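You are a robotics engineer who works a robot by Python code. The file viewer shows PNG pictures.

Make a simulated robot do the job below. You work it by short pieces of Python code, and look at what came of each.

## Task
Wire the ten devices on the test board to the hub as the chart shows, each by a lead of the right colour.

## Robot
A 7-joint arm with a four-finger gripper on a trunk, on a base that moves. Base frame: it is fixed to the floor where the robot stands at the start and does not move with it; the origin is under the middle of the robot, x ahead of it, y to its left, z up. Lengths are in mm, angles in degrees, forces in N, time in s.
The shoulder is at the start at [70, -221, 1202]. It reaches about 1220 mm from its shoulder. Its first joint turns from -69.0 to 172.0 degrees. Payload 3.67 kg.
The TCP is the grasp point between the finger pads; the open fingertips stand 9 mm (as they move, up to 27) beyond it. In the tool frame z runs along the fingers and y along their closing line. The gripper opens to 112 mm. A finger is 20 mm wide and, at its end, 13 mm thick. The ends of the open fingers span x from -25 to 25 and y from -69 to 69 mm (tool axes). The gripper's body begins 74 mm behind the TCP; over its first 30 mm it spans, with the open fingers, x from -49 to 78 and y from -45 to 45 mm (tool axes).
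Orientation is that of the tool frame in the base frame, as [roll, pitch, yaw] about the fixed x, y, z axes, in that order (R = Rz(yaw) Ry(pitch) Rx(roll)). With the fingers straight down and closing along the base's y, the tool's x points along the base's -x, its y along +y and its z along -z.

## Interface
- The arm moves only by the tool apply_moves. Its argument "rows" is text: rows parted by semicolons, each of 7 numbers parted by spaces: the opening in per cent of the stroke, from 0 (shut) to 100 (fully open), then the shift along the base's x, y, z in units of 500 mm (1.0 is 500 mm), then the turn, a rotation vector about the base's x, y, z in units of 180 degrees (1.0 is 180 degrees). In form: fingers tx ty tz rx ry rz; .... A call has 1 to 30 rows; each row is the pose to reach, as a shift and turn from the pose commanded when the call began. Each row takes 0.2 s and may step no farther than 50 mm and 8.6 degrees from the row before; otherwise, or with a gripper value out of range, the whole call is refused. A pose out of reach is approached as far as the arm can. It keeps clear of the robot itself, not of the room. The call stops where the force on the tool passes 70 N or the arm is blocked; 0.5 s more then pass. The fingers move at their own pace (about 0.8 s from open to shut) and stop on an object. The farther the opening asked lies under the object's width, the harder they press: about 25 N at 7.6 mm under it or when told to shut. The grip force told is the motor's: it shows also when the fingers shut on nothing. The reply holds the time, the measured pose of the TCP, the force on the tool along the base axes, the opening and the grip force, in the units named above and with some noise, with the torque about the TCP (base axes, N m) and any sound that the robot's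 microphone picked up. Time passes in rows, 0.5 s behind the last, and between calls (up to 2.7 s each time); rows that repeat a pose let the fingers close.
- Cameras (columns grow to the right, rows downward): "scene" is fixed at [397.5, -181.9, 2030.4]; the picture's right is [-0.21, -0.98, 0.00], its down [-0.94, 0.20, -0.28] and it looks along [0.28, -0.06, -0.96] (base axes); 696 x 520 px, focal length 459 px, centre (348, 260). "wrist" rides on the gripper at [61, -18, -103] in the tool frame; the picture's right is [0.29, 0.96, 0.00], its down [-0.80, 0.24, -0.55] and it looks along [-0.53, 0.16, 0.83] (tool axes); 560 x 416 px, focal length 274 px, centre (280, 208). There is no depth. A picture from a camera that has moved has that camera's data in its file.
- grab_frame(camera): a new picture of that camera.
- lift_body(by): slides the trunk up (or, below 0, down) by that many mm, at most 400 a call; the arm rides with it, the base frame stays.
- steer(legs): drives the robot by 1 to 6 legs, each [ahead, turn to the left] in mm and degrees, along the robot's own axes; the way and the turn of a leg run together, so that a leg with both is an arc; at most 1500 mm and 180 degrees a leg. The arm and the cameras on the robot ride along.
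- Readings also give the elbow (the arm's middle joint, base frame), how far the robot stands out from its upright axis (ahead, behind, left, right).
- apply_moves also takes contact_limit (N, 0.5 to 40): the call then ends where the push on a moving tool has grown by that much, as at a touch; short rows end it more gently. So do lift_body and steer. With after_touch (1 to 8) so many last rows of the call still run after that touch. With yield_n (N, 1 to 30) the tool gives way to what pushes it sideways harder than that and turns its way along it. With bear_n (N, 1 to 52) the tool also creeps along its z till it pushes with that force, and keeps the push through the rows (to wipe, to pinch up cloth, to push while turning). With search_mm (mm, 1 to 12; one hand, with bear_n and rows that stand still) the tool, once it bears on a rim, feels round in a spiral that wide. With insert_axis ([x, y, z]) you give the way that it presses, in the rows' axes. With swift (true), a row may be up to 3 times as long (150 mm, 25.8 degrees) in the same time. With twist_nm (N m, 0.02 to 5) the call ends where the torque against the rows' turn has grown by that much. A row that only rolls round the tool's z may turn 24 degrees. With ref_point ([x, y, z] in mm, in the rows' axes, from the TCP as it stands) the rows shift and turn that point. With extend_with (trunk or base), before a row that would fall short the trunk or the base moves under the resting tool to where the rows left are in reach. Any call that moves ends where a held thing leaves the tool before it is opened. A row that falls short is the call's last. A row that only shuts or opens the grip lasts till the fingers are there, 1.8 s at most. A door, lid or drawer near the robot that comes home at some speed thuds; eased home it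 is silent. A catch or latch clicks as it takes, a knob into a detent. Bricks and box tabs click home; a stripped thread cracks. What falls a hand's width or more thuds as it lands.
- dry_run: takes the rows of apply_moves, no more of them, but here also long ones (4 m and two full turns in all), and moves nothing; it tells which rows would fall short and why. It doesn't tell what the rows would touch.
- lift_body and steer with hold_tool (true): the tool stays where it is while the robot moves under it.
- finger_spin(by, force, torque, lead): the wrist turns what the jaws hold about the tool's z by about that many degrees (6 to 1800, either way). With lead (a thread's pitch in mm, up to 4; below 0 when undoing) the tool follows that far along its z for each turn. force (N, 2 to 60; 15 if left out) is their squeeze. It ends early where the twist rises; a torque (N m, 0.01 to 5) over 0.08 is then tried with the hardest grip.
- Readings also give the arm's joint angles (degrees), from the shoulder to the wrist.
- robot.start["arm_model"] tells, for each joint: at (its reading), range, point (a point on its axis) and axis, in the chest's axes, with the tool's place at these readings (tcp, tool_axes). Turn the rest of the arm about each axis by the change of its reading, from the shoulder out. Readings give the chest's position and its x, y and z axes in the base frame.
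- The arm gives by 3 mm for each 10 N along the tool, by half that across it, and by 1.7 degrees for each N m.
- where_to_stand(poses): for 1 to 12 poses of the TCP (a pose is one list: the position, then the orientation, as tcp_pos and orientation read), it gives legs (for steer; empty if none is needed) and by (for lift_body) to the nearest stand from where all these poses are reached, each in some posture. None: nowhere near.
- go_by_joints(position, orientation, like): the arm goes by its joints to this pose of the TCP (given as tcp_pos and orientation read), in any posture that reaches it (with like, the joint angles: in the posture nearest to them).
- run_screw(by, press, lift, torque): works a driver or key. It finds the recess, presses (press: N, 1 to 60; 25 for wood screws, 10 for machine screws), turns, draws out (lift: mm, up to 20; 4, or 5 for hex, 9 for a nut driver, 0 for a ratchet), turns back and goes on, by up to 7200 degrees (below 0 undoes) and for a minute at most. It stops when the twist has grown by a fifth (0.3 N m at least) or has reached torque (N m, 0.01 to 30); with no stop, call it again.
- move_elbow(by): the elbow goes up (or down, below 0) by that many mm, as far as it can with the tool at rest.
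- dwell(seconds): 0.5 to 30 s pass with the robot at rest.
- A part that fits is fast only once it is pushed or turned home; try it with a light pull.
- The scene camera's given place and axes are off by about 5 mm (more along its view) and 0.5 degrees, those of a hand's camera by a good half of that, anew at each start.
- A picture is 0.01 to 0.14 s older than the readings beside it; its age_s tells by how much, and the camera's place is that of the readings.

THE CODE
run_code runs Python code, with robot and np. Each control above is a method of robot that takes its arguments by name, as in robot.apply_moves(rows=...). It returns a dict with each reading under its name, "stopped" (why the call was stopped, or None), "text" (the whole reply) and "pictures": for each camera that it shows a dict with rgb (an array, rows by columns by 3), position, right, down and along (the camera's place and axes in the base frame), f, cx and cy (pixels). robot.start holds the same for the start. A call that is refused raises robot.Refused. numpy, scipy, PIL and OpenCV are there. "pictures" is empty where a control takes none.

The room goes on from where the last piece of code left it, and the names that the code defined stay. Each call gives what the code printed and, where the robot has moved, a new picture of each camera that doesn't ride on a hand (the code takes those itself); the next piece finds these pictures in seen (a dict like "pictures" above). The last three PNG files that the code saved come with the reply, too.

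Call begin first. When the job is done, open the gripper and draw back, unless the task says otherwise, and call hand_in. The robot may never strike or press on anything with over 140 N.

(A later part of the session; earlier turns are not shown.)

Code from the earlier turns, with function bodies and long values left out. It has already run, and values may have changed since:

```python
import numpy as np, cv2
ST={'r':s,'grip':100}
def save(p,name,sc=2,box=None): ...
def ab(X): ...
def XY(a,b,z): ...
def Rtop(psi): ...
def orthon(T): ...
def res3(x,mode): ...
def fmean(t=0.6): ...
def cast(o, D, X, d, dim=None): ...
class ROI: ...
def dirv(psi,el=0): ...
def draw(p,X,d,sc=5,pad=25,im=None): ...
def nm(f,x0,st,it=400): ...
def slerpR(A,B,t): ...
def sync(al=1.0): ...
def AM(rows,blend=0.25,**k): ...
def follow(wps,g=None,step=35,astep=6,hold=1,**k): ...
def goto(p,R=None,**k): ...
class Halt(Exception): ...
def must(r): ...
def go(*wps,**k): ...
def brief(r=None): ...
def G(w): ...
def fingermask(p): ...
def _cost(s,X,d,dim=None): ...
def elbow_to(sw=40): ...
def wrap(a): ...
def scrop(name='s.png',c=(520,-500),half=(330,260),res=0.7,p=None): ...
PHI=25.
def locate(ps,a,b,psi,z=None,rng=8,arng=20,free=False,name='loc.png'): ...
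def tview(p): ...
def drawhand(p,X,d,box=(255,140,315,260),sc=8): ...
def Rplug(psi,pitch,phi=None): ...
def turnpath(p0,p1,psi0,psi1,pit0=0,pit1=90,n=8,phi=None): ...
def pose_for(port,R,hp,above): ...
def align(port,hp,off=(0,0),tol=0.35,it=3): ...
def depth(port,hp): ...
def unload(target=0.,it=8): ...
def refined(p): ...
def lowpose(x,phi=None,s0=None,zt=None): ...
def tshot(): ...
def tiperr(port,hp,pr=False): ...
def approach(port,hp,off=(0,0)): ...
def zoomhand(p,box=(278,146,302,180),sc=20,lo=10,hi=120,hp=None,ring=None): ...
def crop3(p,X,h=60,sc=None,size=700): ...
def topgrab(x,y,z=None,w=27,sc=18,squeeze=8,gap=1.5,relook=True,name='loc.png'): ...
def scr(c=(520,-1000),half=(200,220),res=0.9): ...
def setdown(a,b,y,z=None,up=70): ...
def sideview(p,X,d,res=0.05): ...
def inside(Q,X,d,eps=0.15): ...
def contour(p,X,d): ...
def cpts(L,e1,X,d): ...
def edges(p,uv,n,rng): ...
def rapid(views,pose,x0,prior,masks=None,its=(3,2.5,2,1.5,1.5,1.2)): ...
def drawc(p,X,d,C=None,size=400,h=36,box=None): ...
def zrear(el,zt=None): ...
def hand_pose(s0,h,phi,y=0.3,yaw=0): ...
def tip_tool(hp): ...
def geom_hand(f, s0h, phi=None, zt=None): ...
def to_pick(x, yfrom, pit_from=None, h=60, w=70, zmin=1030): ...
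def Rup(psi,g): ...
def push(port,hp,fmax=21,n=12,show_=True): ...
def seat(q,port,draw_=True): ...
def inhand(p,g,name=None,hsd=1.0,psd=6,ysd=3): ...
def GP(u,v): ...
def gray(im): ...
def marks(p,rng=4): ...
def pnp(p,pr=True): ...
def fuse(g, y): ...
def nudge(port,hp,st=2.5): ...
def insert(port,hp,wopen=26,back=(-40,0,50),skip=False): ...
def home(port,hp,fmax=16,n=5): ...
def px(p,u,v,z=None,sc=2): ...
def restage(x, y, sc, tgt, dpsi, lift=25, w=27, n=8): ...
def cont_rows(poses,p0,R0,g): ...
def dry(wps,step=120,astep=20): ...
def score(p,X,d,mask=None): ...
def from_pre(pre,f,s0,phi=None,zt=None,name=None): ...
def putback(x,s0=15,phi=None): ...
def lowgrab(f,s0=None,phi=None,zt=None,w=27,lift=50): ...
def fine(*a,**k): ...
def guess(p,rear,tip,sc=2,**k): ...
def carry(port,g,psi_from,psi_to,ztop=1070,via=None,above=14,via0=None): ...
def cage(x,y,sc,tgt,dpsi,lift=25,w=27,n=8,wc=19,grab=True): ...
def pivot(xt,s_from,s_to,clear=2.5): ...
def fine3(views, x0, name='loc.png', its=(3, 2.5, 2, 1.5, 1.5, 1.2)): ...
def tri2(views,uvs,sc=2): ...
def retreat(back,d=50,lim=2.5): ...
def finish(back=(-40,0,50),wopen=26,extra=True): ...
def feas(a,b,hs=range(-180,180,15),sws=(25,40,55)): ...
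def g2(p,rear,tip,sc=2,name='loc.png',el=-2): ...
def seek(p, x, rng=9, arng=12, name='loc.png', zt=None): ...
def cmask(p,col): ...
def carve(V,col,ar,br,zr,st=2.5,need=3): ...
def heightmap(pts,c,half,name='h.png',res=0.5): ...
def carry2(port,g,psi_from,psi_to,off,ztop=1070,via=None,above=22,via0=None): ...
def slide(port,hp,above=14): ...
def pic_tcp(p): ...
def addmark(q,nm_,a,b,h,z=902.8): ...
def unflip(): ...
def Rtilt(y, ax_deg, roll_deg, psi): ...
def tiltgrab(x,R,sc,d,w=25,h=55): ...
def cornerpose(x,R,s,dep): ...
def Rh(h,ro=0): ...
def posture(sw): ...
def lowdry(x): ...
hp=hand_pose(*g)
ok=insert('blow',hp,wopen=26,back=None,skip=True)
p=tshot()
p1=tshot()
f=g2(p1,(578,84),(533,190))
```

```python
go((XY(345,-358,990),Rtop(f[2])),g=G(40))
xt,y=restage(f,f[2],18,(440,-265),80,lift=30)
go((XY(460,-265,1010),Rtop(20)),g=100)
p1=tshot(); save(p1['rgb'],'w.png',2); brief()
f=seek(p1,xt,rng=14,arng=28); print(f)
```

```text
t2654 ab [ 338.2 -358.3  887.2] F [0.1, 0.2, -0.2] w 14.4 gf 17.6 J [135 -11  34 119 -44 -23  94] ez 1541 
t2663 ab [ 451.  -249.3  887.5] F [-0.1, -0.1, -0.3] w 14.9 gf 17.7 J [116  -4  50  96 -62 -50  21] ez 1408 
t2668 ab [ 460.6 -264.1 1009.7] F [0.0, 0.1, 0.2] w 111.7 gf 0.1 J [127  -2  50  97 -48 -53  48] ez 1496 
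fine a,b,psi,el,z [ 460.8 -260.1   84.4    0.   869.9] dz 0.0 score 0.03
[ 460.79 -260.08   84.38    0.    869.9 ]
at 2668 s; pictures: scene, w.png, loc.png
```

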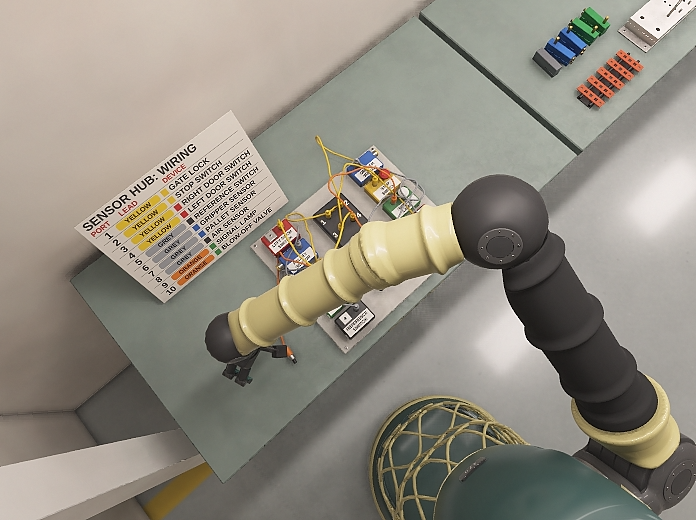

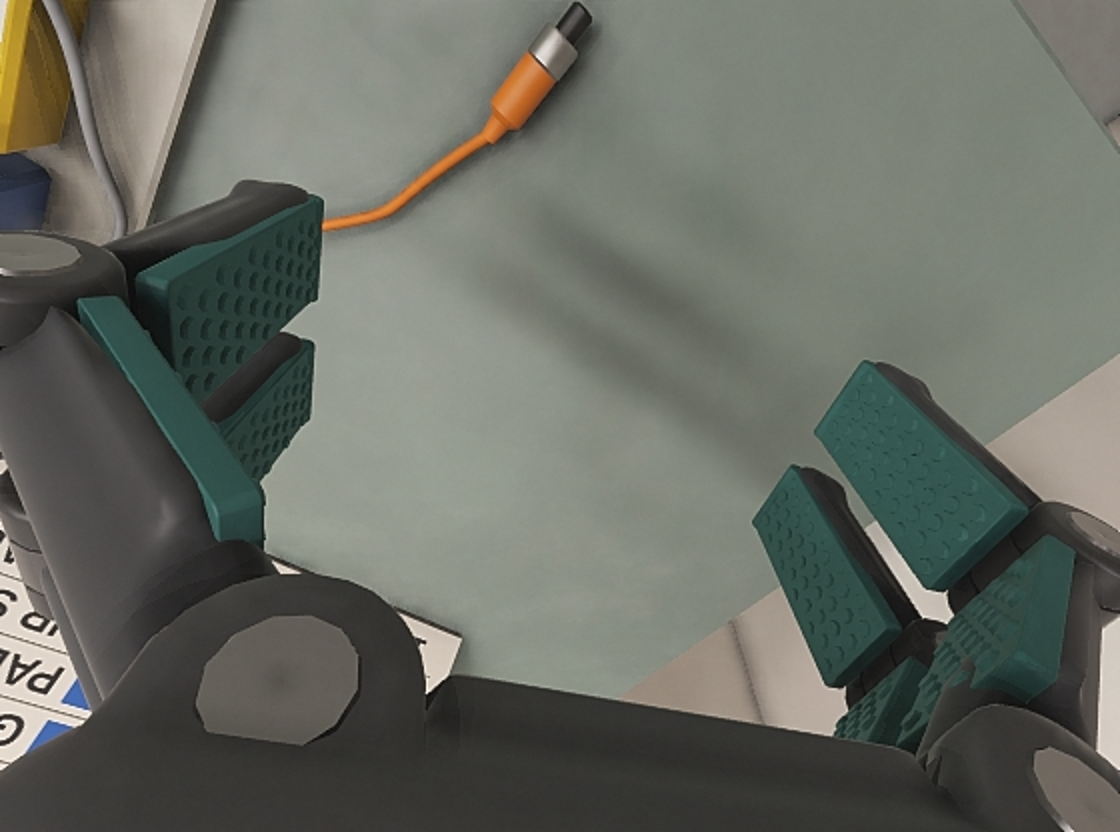

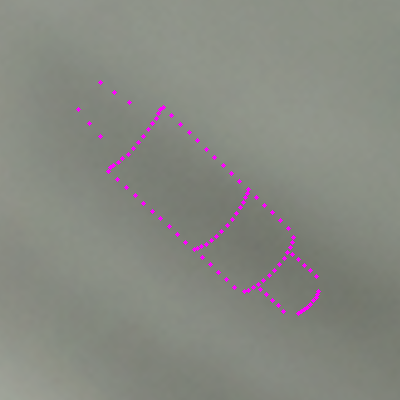

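```python
f=g2(p1,(507,115),(583,9)); f=np.array(f); f[2]%=360; print(f)
print(px(p1,390,210,sc=2),px(p1,325,228,sc=2))
print(lowdry(f[:3])[:300])
go((XY(f[0]+30,f[1]+10,1040),Rtop(f[2]-180)),g=100); brief()
p1b=tshot(); save(p1b['rgb'],'w.png',2)
f=fine([p1,p1b],f,f[3]); print(f)
scrop('s.png',c=(500,-440),half=(300,220),res=0.6);
```

```text
fine a,b,psi,el,z [ 443.9 -308.8  174.3   -0.   869.8] dz -0.1 score 0.70
[ 443.89 -308.81  174.32   -0.    869.83]
[ 499.  -327.7  869.9] [ 522.1 -346.4  869.9]
every row is in reach
t2670 ab [ 473.1 -297.8 1040.6] F [0.1, -0.2, 0.9] w 111.7 gf 0.1 J [132  -1  46  98 -41 -53  66] ez 1530 
fine a,b,psi,el,z [ 444.3 -308.   174.2   -3.1  870.9] dz -0.9 score 0.74
[ 444.29 -308.02  174.2    -3.09  870.94]
at 2670 s; pictures: scene, w.png, loc.png, s.png
```

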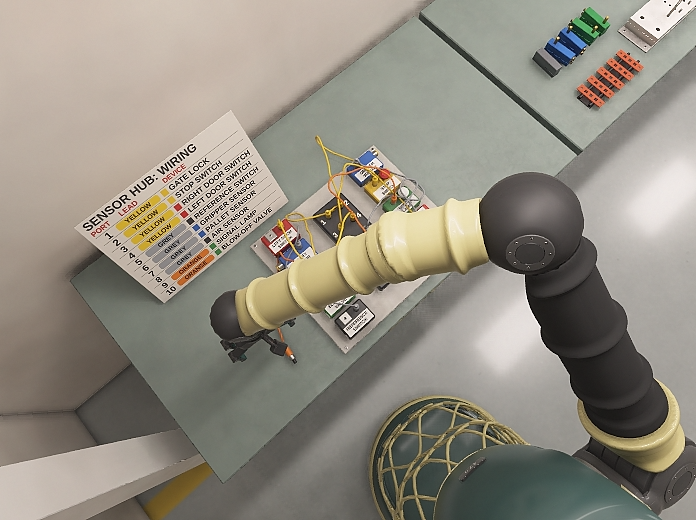

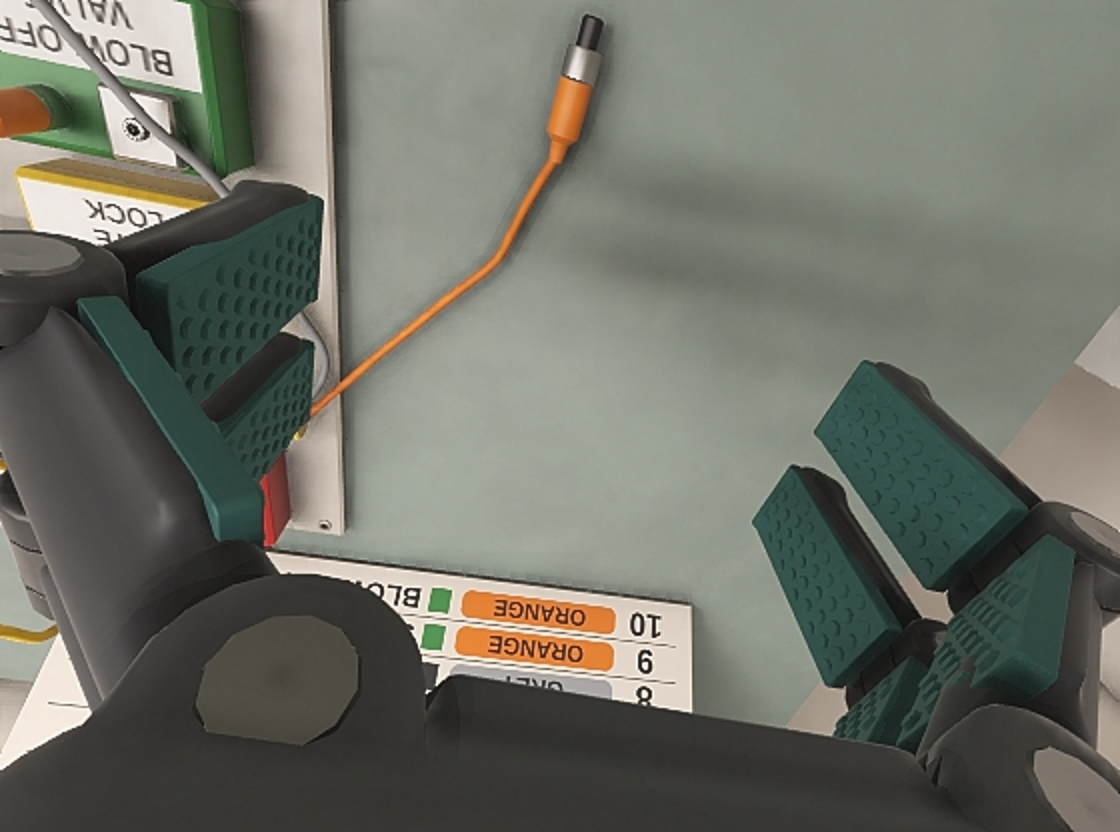

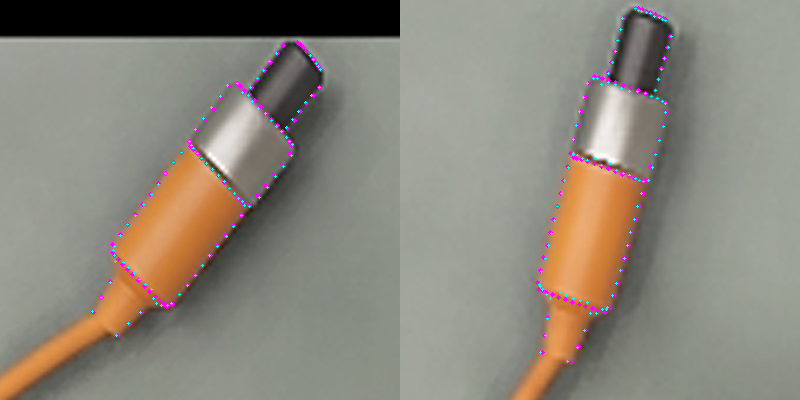

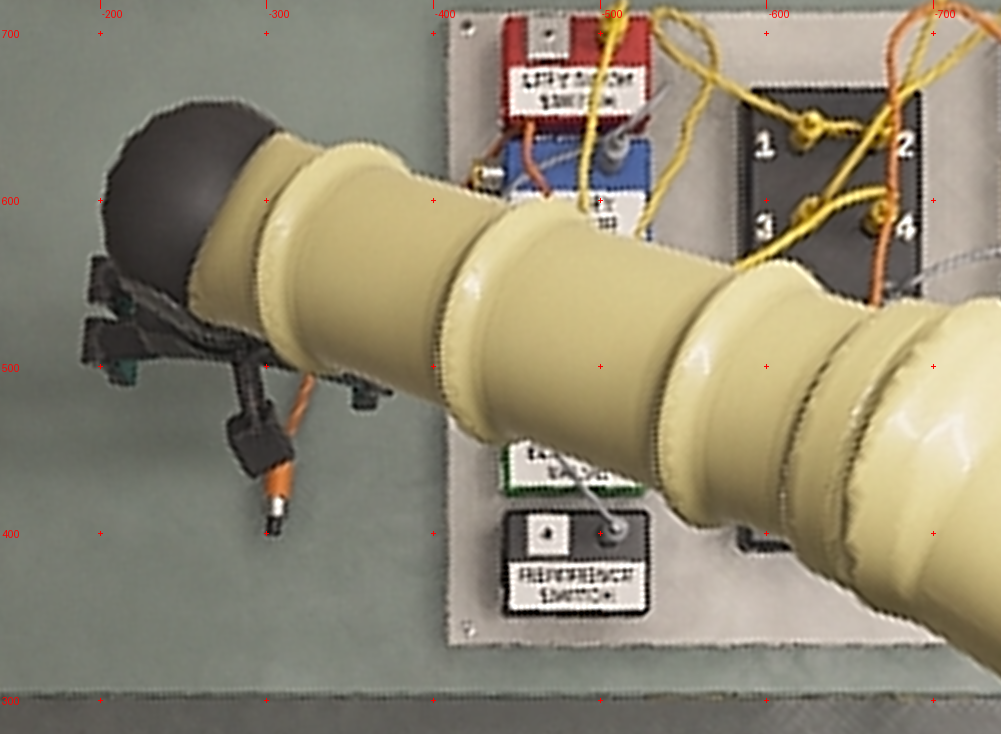

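```python
go((XY(450,-300,1030),Rtop(f[2]-180)),g=100); elbow_to(20)
to_pick(f,f[2]+180,w=56); elbow_to(36); brief()
p2=tshot(); save(p2['rgb'],'w.png',2)
f=fine([p1,p1b,p2],f,f[3]); print(f)
print(ab(np.array(ST['r']['elbow'])))
```

```text
swivel 31 -> 20
t2677 ab [ 443.7 -308.2  952.5] F [0.1, 0.1, -0.2] w 55.4 gf 0.1 J [104  -3  44  70  -4 -99  44] ez 1305 
swivel 43 -> 43
t2677 ab [ 443.7 -308.2  952.5] F [0.1, 0.1, -0.2] w 55.4 gf 0.1 J [104  -3  44  70  -4 -99  44] ez 1305 
fine a,b,psi,el,z [ 447.2 -308.5  174.2   -1.3  868.8] dz -2.0 score 0.77
[ 447.16 -308.49  174.22   -1.32  868.76]
[ 365.8  -628.45 1305.  ]
at 2678 s; pictures: scene, w.png, loc.png
```

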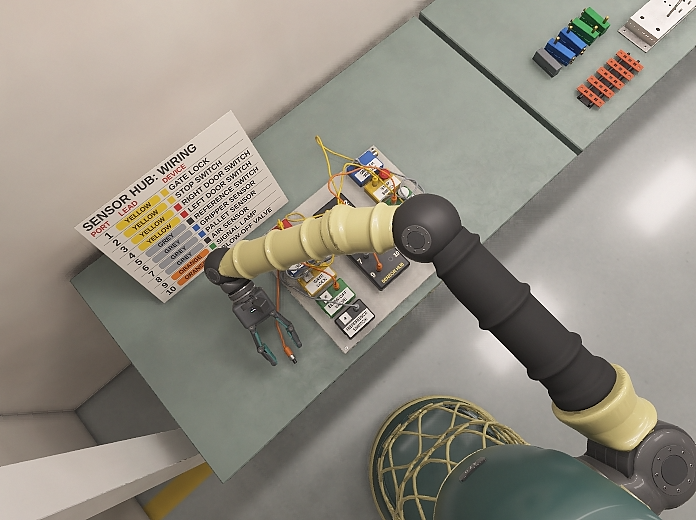

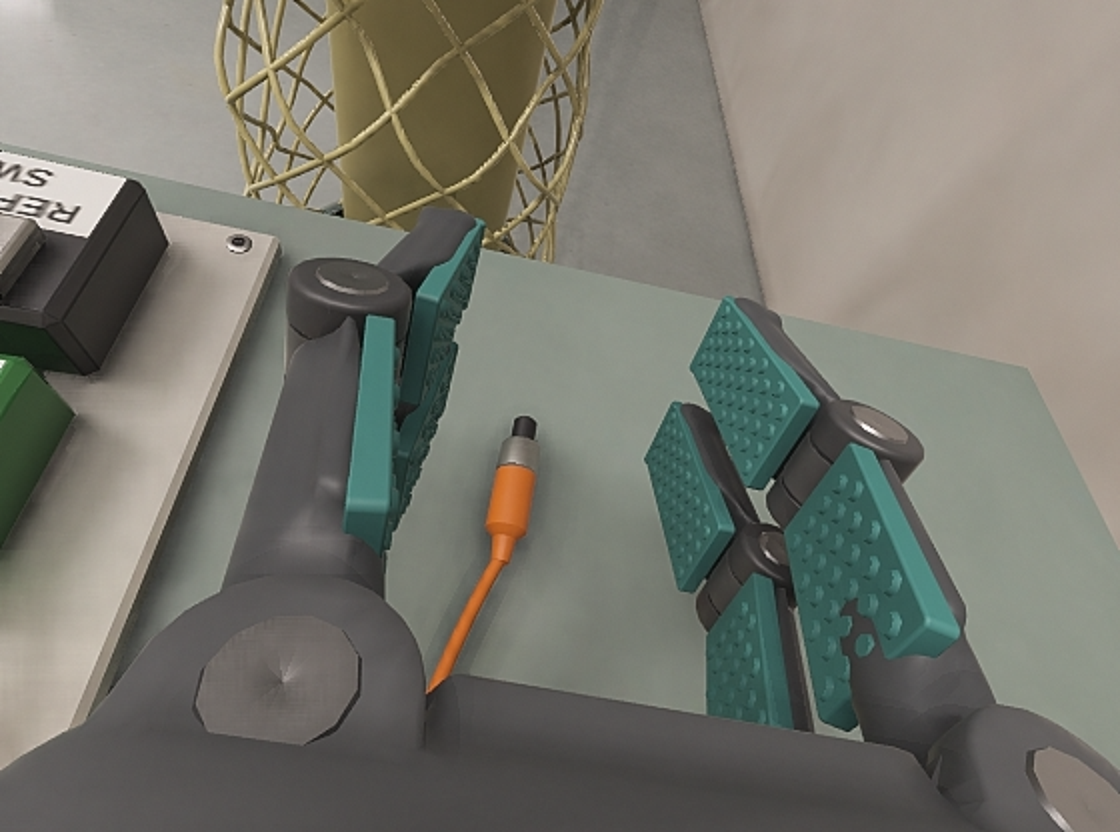

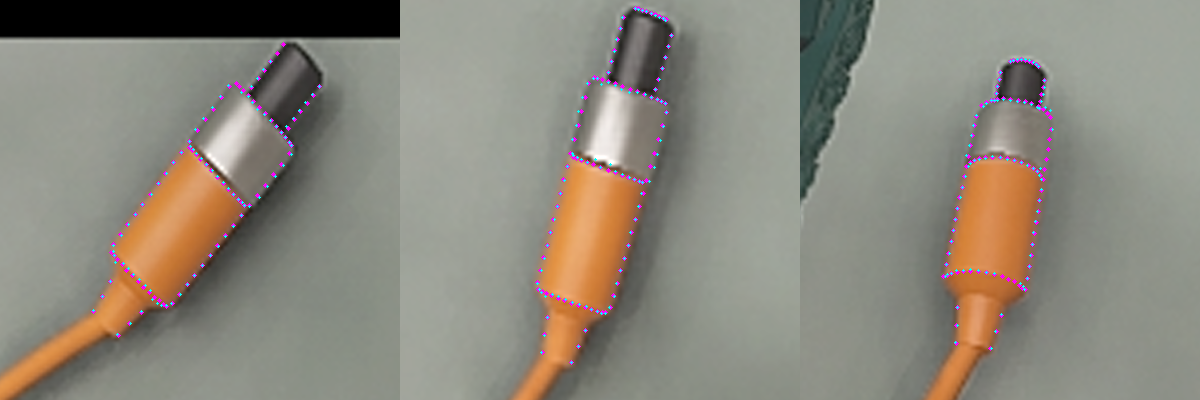

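```python
g0,yy=lowgrab(f,lift=45); g=fuse(g0,yy); brief(); save(ST['post']['rgb'],'w.png',2)
```

```text
touch -0.1 stopped in row 12: t pos err [ 0.54  0.21 -0.08]
fine a,b,psi,el,z [ 445.9 -309.4  173.9   -1.4  870.7] dz -0.1 score 0.65
from pre [10.8  7.9 23.6] yaw off -0.3 side 1.0
shift [-2.06  0.21  0.  ]
touch -0.9 stopped in row 8: th pos err [-0.37  1.44 -0.88]
fine a,b,psi,el,z [ 447.5 -309.4  173.9   -1.3  870.5] dz -0.2 score 0.68
from pre [12.4  7.8 23.7] yaw off -0.3 side 0.8
t2688 ab [ 446.1 -308.   893.7] F [0.6, 0.3, 0.1] w 14.8 gf 25.1 J [100  -4  43  66  -6 -98  43] ez 1261 
geom [12.4  7.8 23.7] seen [11.6  6.6 23.3 -0.2  2. ] tip lat diff -1.5 y 0.9 res 0.19
use [11.8  6.7 25.7  0.   0.9]
t2690 ab [ 445.5 -309.   938.2] F [-0.3, 0.3, -0.5] w 14.8 gf 24.6 J [104  -3  44  69  -4 -99  44] ez 1294
at 2690 s; pictures: scene, pre.png, hand.png, w.png
```

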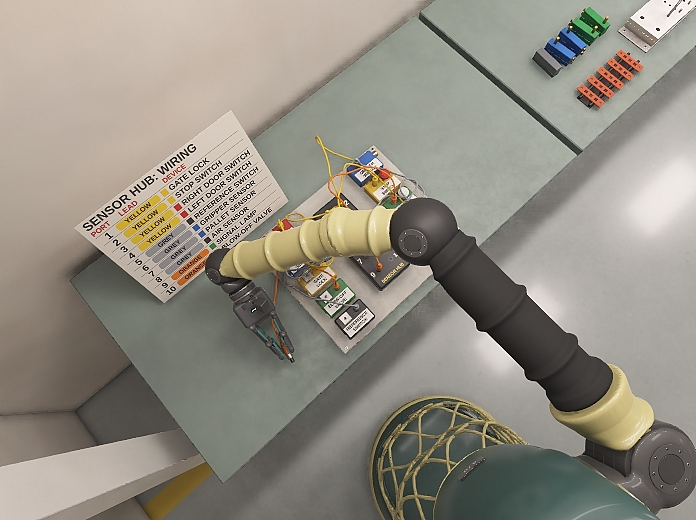

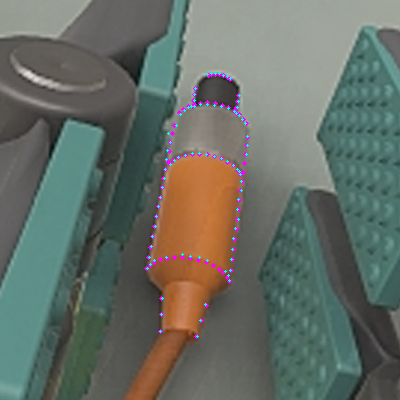

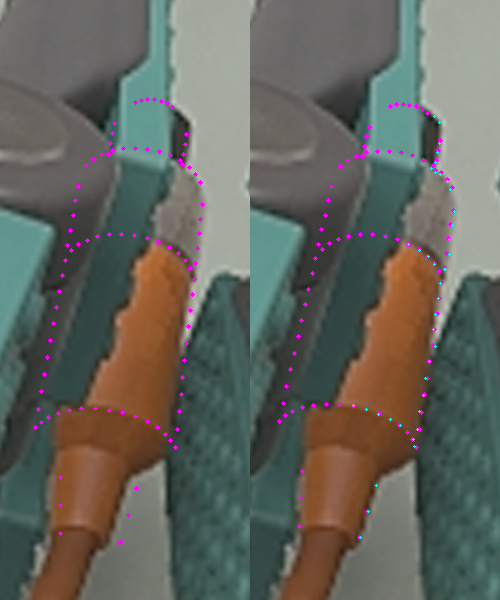

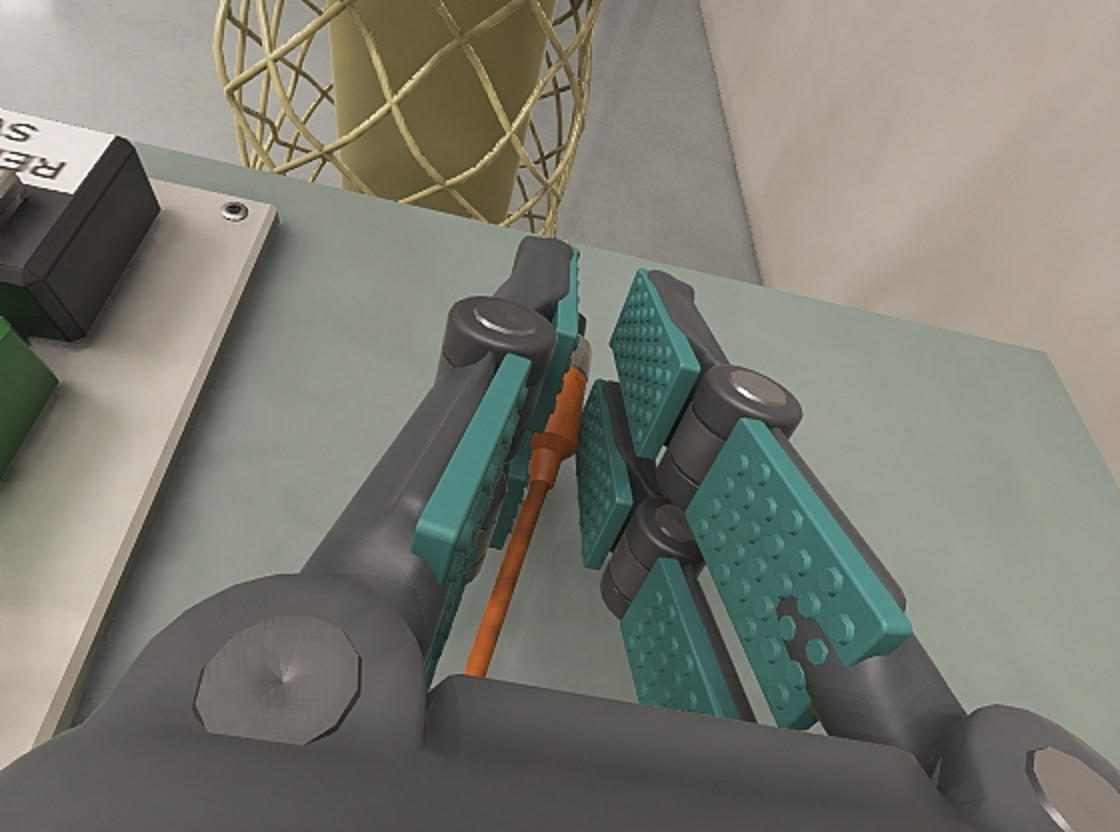

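```python
hp=hand_pose(*g); pit=90-(PHI-g[2])
p0=ST['cp'].copy()
go(*turnpath(p0,XY(450,-330,1060),f[2],200,0,pit),step=15,astep=5); brief()
elbow_to(35)
pa=tshot()
must(goto(XY(410,-400,1075),Rup(205,g),step=10,contact_limit=2.5)); brief()
p=tshot(); save(p['rgb'],'w.png',2); save(pa['rgb'],'r.png',1)
scrop('s.png',c=(520,-520),half=(300,240),res=0.6);
```

```text
t2696 ab [ 449.  -330.6 1060.1] F [-0.3, 0.2, 0.1] w 14.8 gf 24.5 J [150  -6  36 118 -64 -18  67] ez 1626 
swivel 13 -> 33
t2702 ab [ 411.  -400.2 1076.2] F [-0.2, 0.1, -0.9] w 14.8 gf 24.6 J [143  15  45 126 -85 -33  72] ez 1587
at 2702 s; pictures: scene, w.png, r.png, s.png
```

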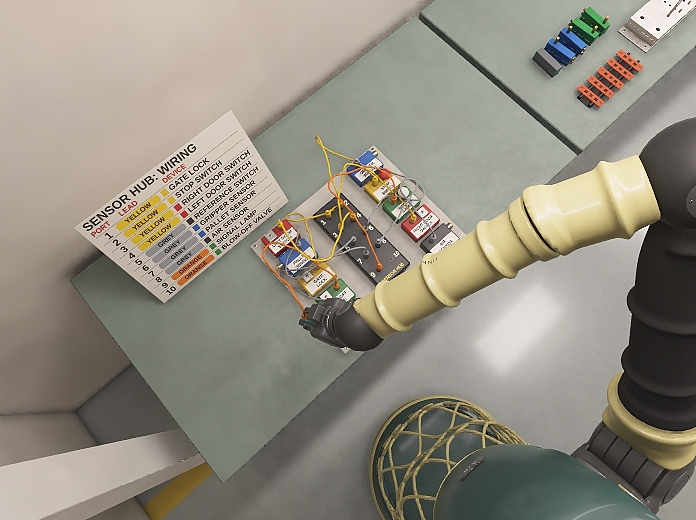

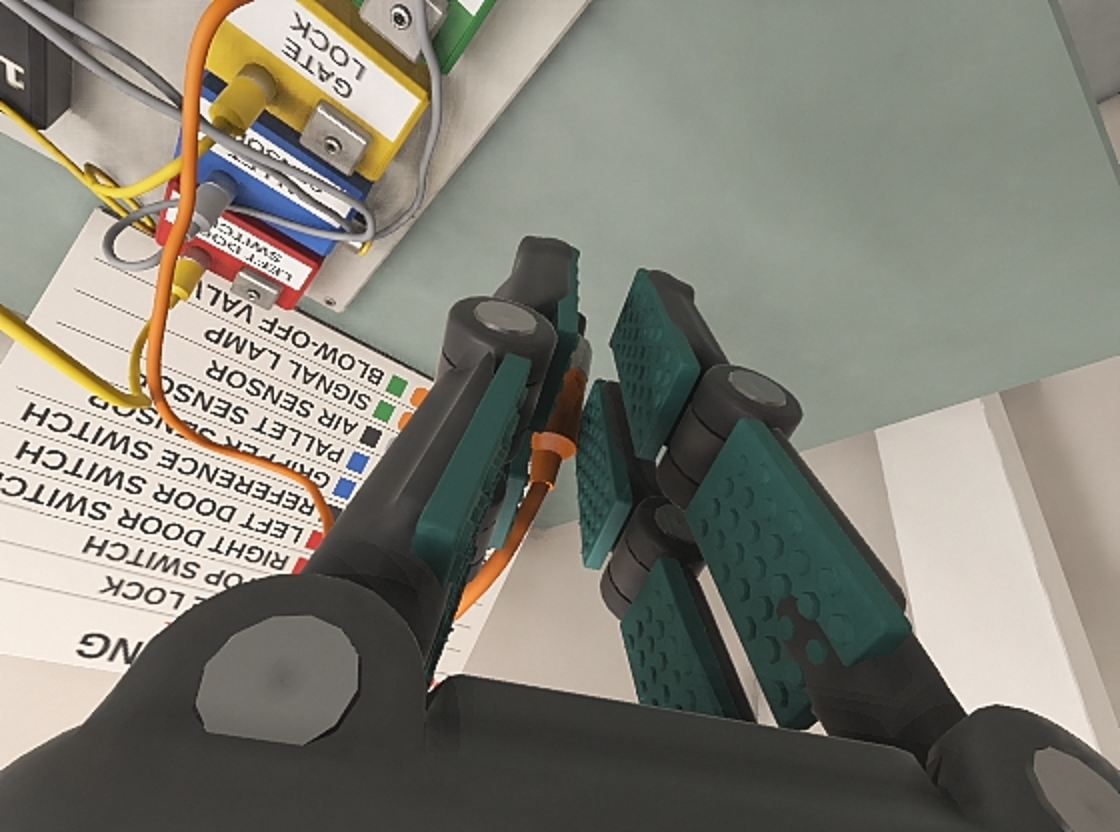

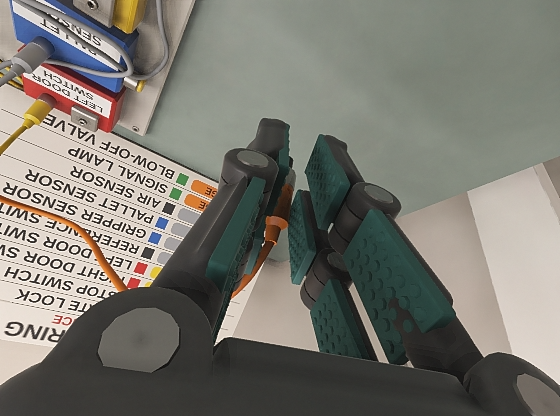

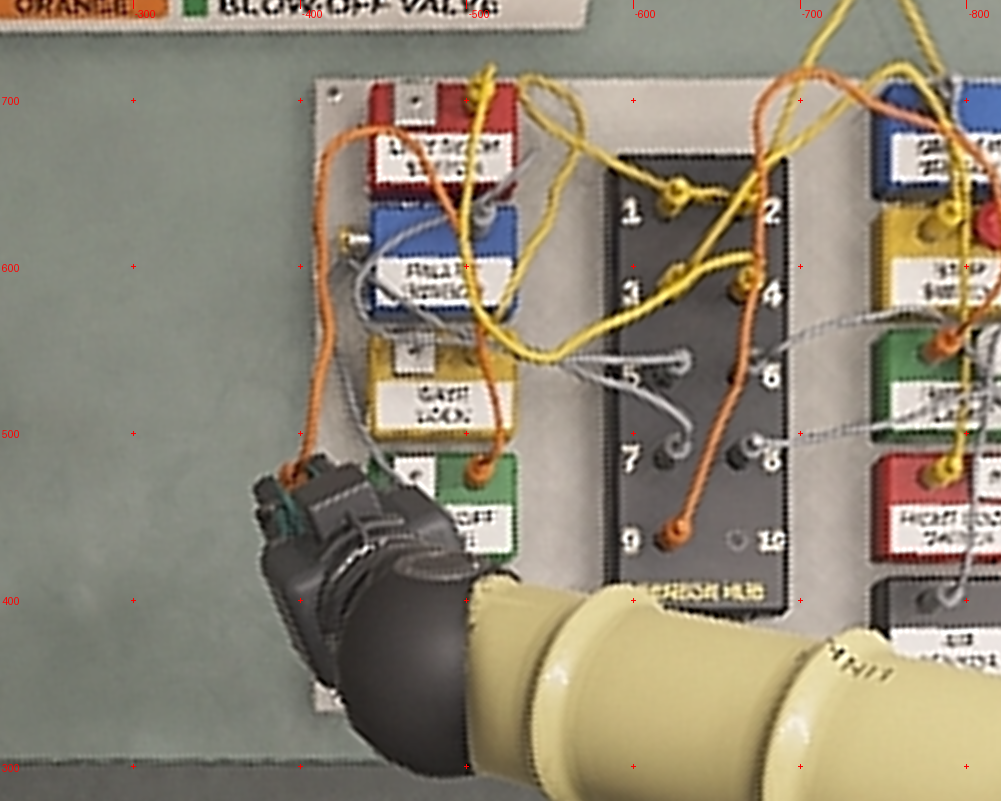

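```python
Ri=Rup(205,g)
print(dry([(XY(365,-450,1045),Ri),(XY(360,-560,1035),Ri),(XY(365,-665,1030),Ri),(XY(385,-668,975),Ri),(pose_for(10,Ri,hp,-11),Ri)]))
must(goto(XY(365,-450,1045),Ri,step=10,contact_limit=2.5))
must(goto(XY(360,-560,1035),Ri,step=10,contact_limit=2.5)); brief(); pa=tshot()
must(goto(XY(365,-665,1030),Ri,step=10,contact_limit=2.5)); brief()
p=tshot(); save(p['rgb'],'w.png',2); save(pa['rgb'],'r.png',1)
scrop('s.png',c=(520,-600),half=(300,240),res=0.6);
```

```text
every row is in reach
t2711 ab [ 360.7 -560.  1034.7] F [-0.3, 0.9, -0.4] w 14.4 gf 25.0 J [ 148   29   29  139 -102  -29   74] ez 1574 
t2717 ab [ 364.5 -665.4 1029. ] F [0.1, 0.4, -0.4] w 14.4 gf 25.3 J [154  39  16 138 -97 -26  54] ez 1550
at 2717 s; pictures: scene, w.png, r.png, s.png
```

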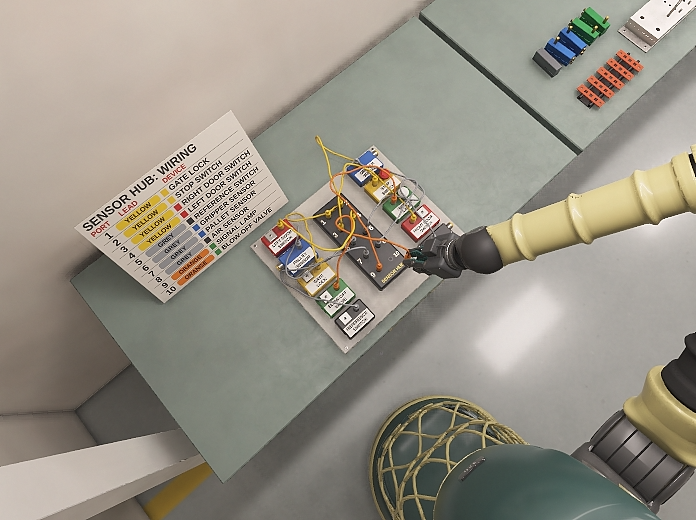

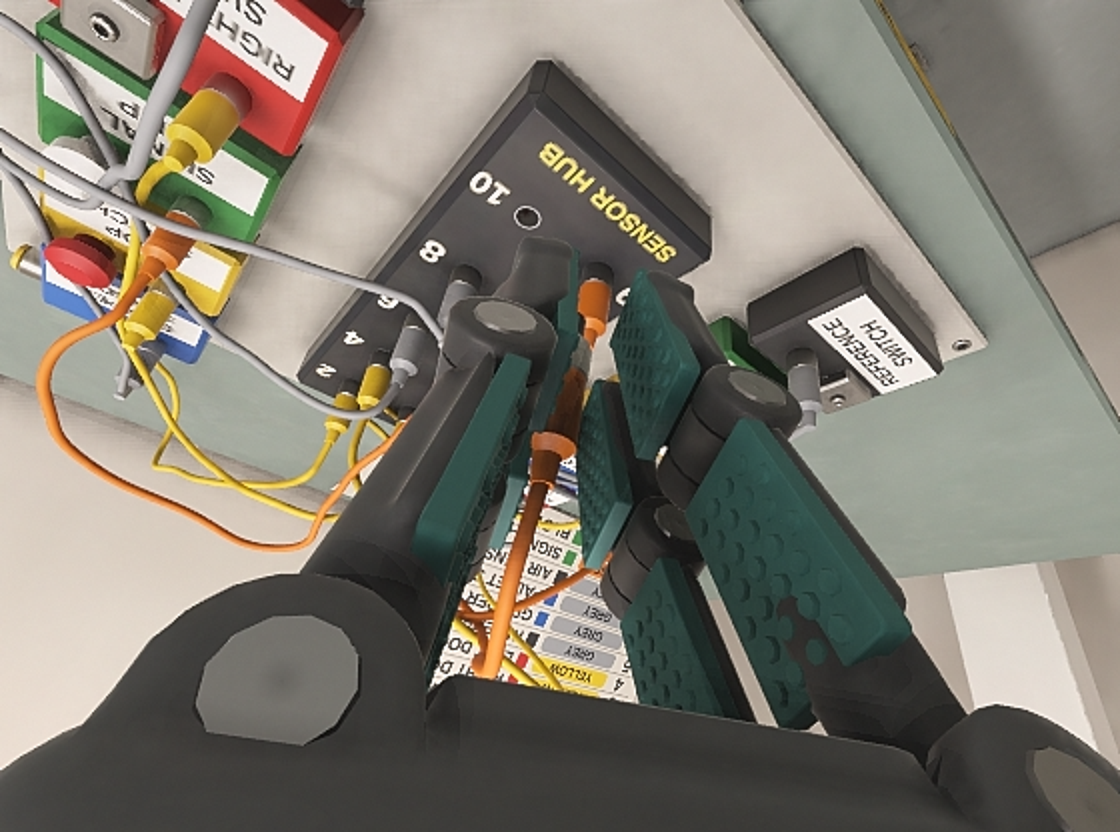

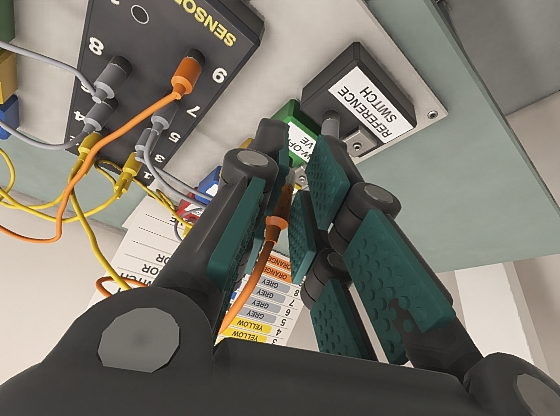

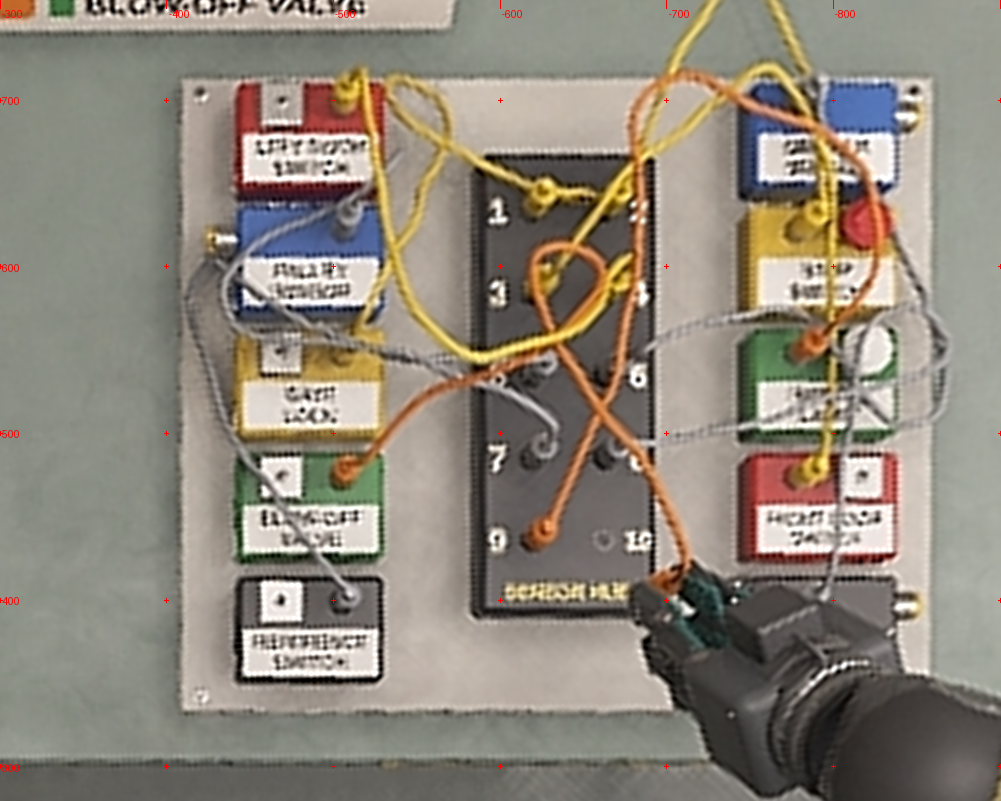

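```python
Ri=Rup(202,g)
ph=pose_for(10,Ri,hp,22)+XY(-22,-4,0); print(ab(ph))
must(goto(ph,Ri,step=7,contact_limit=3)); brief()
slide(10,hp); p=tshot(); save(p['rgb'],'w.png',2)
scrop('s.png',c=(520,-620),half=(300,240),res=0.6);
```

```text
[ 384.52 -668.23  971.54]
t2720 ab [ 383.4 -668.7  971.4] F [-0.4, -0.6, -1.4] w 14.4 gf 25.3 J [ 145   40   19  136 -110  -28   67] ez 1505 
t2723 ab [ 407.  -663.6  962.7] F [-1.0, -0.7, -1.2] w 14.4 gf 25.2 J [ 142   38   20  133 -110  -28   67] ez 1504
at 2724 s; pictures: scene, w.png, s.png
```

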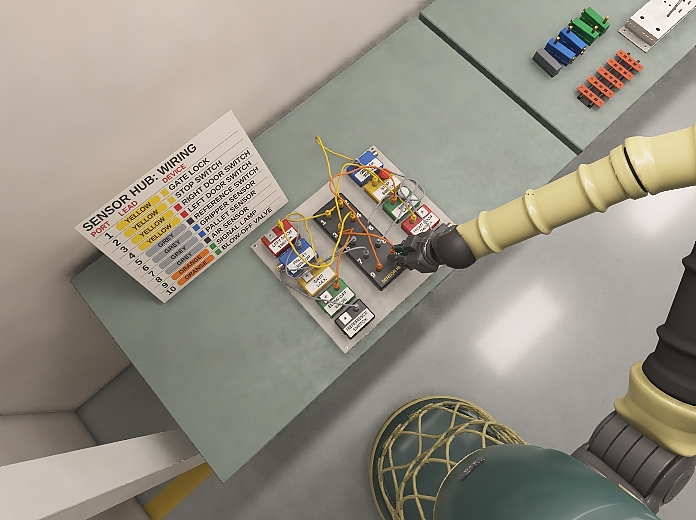

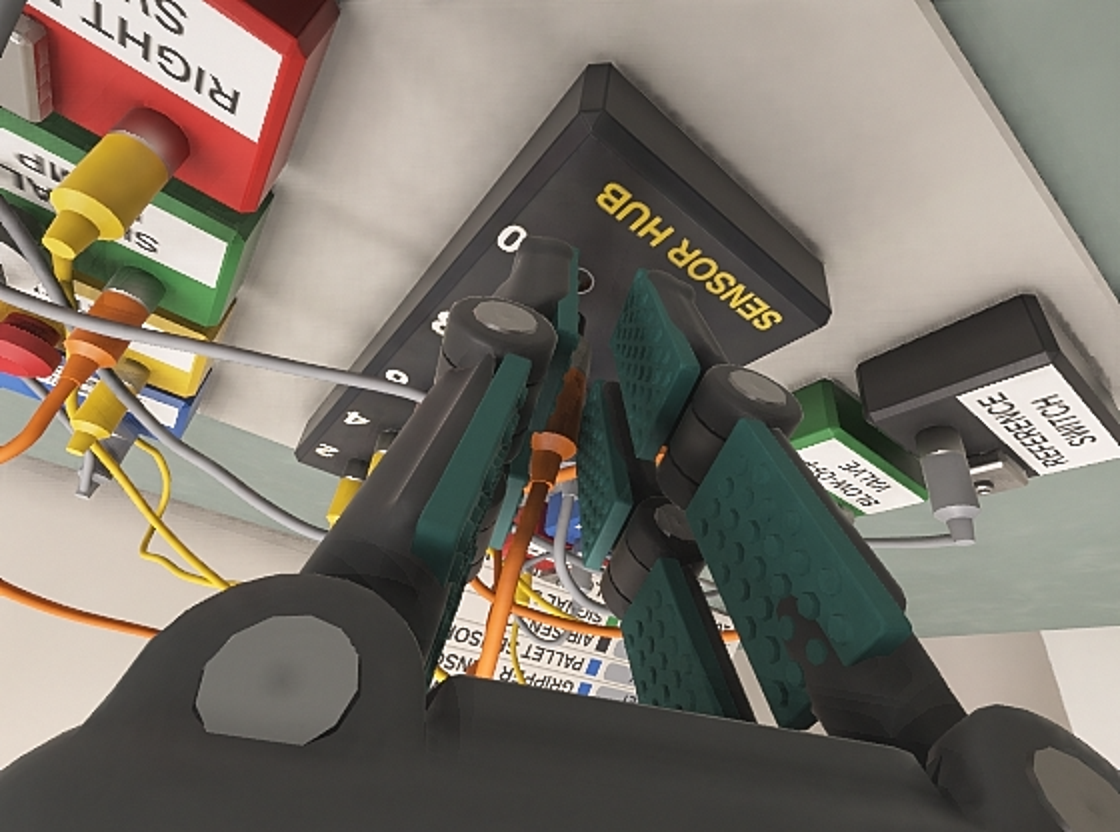

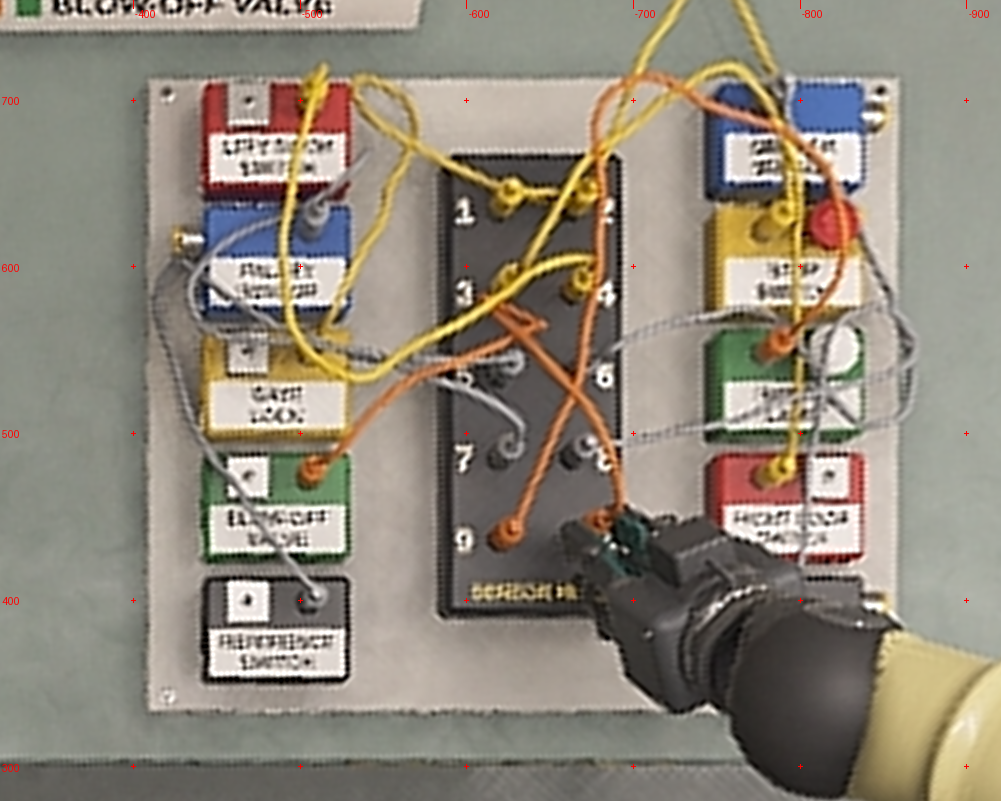

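```python
ok=insert(10,hp,wopen=24,back=None); print(ok); brief()
save((ST['rel'] if ok else ST['pw'])['rgb'],'w.png',2)
```

```text
pnp ['hub', 'hub', 'hub', 'ref', 'ref', 'ref', 'ref', 'ref', 'blow', 'blow', 'blow', 'blow', 'rdoor', 'lamp'] res 0.18 vs reading [0.24 0.61 1.1 ]
hover err [ 0.4   0.86 13.95] 14
low err [ 0.05 -1.    5.22] 11
touch at [ 0.3   0.68 -3.05] 8 F [-1.05  1.87 -0.56] stopped
  0 F [ 0.  -0.3  3.4] tip [ 0.3  0.7 -3.8] 9 
  1 F [-1.   1.1  6. ] tip [ 0.3  0.7 -5.9] 9 
  2 F [-0.8  0.7  8.5] tip [ 0.3  0.7 -6.6] 9 
  3 F [-0.7 -1.1 11.8] tip [ 0.5  0.8 -7.6] 8 
  >> heard: snap
  4 F [ 0.9 -0.7  8.8] tip [  0.5   0.8 -11. ] 7 
  home F [-0.5 -0.1 12.7] tip [  0.4   1.  -11.5] 5 
  home F [-0.8 -0.5 17.1] tip [  0.3   0.9 -11.4] 7 
pull -4.9 gave -1.1
True
t2748 ab [ 407.  -664.8  937.8] F [-0.3, 0.0, 0.4] w 23.8 gf 0.0 J [ 138   40   21  133 -116  -29   71] ez 1479
at 2748 s; pictures: scene, w.png
```

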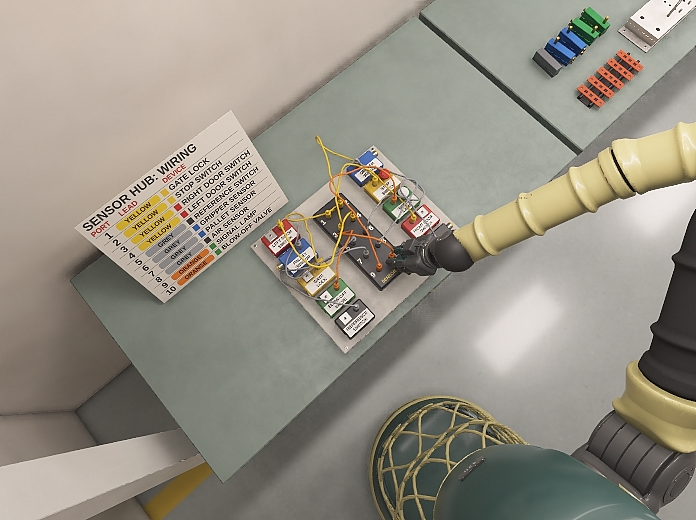

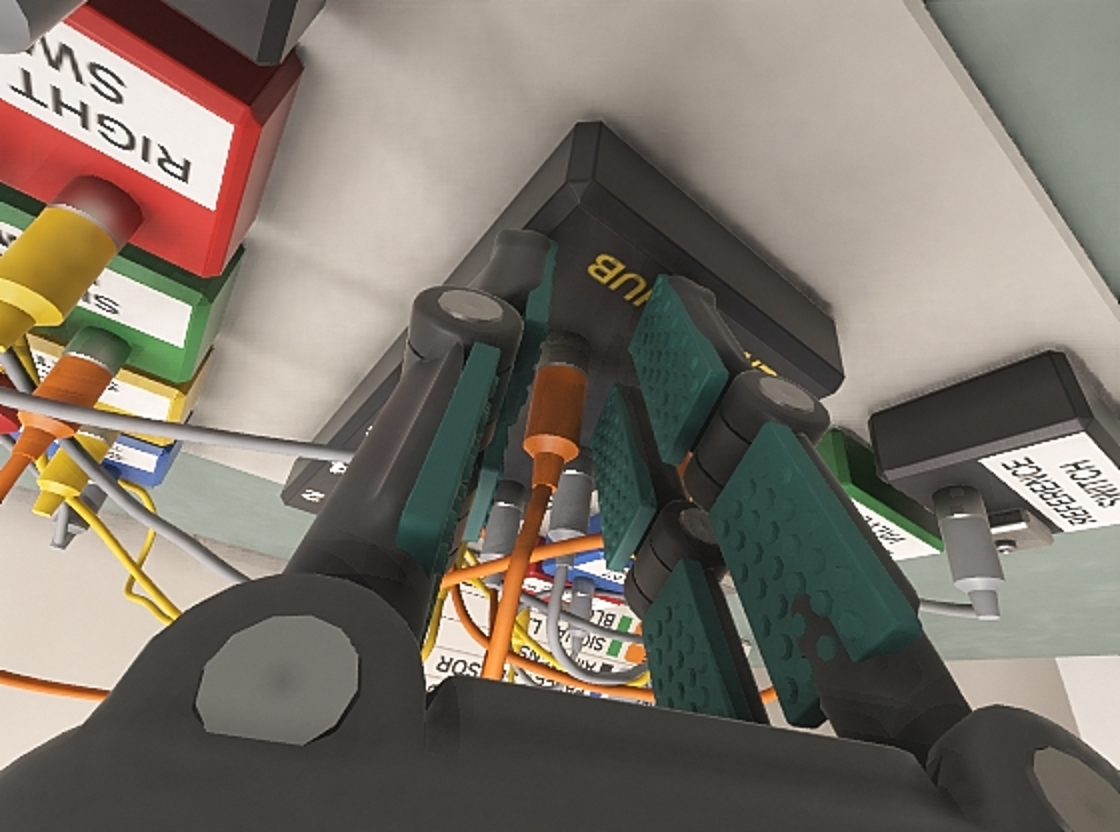

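```python
print(retreat((-45,0,60)))
p=tshot(); save(p['rgb'],'w.png',2)
scrop('s.png',c=(540,-630),half=(300,240),res=0.6);
```

```text
t2754 ab [ 342.1 -673.7 1042.1] F [-0.5, -0.5, 0.1] w 23.8 gf 0.1 J [158  40  15 141 -96 -28  57] ez 1558 
True
at 2755 s; pictures: scene, w.png, s.png
```

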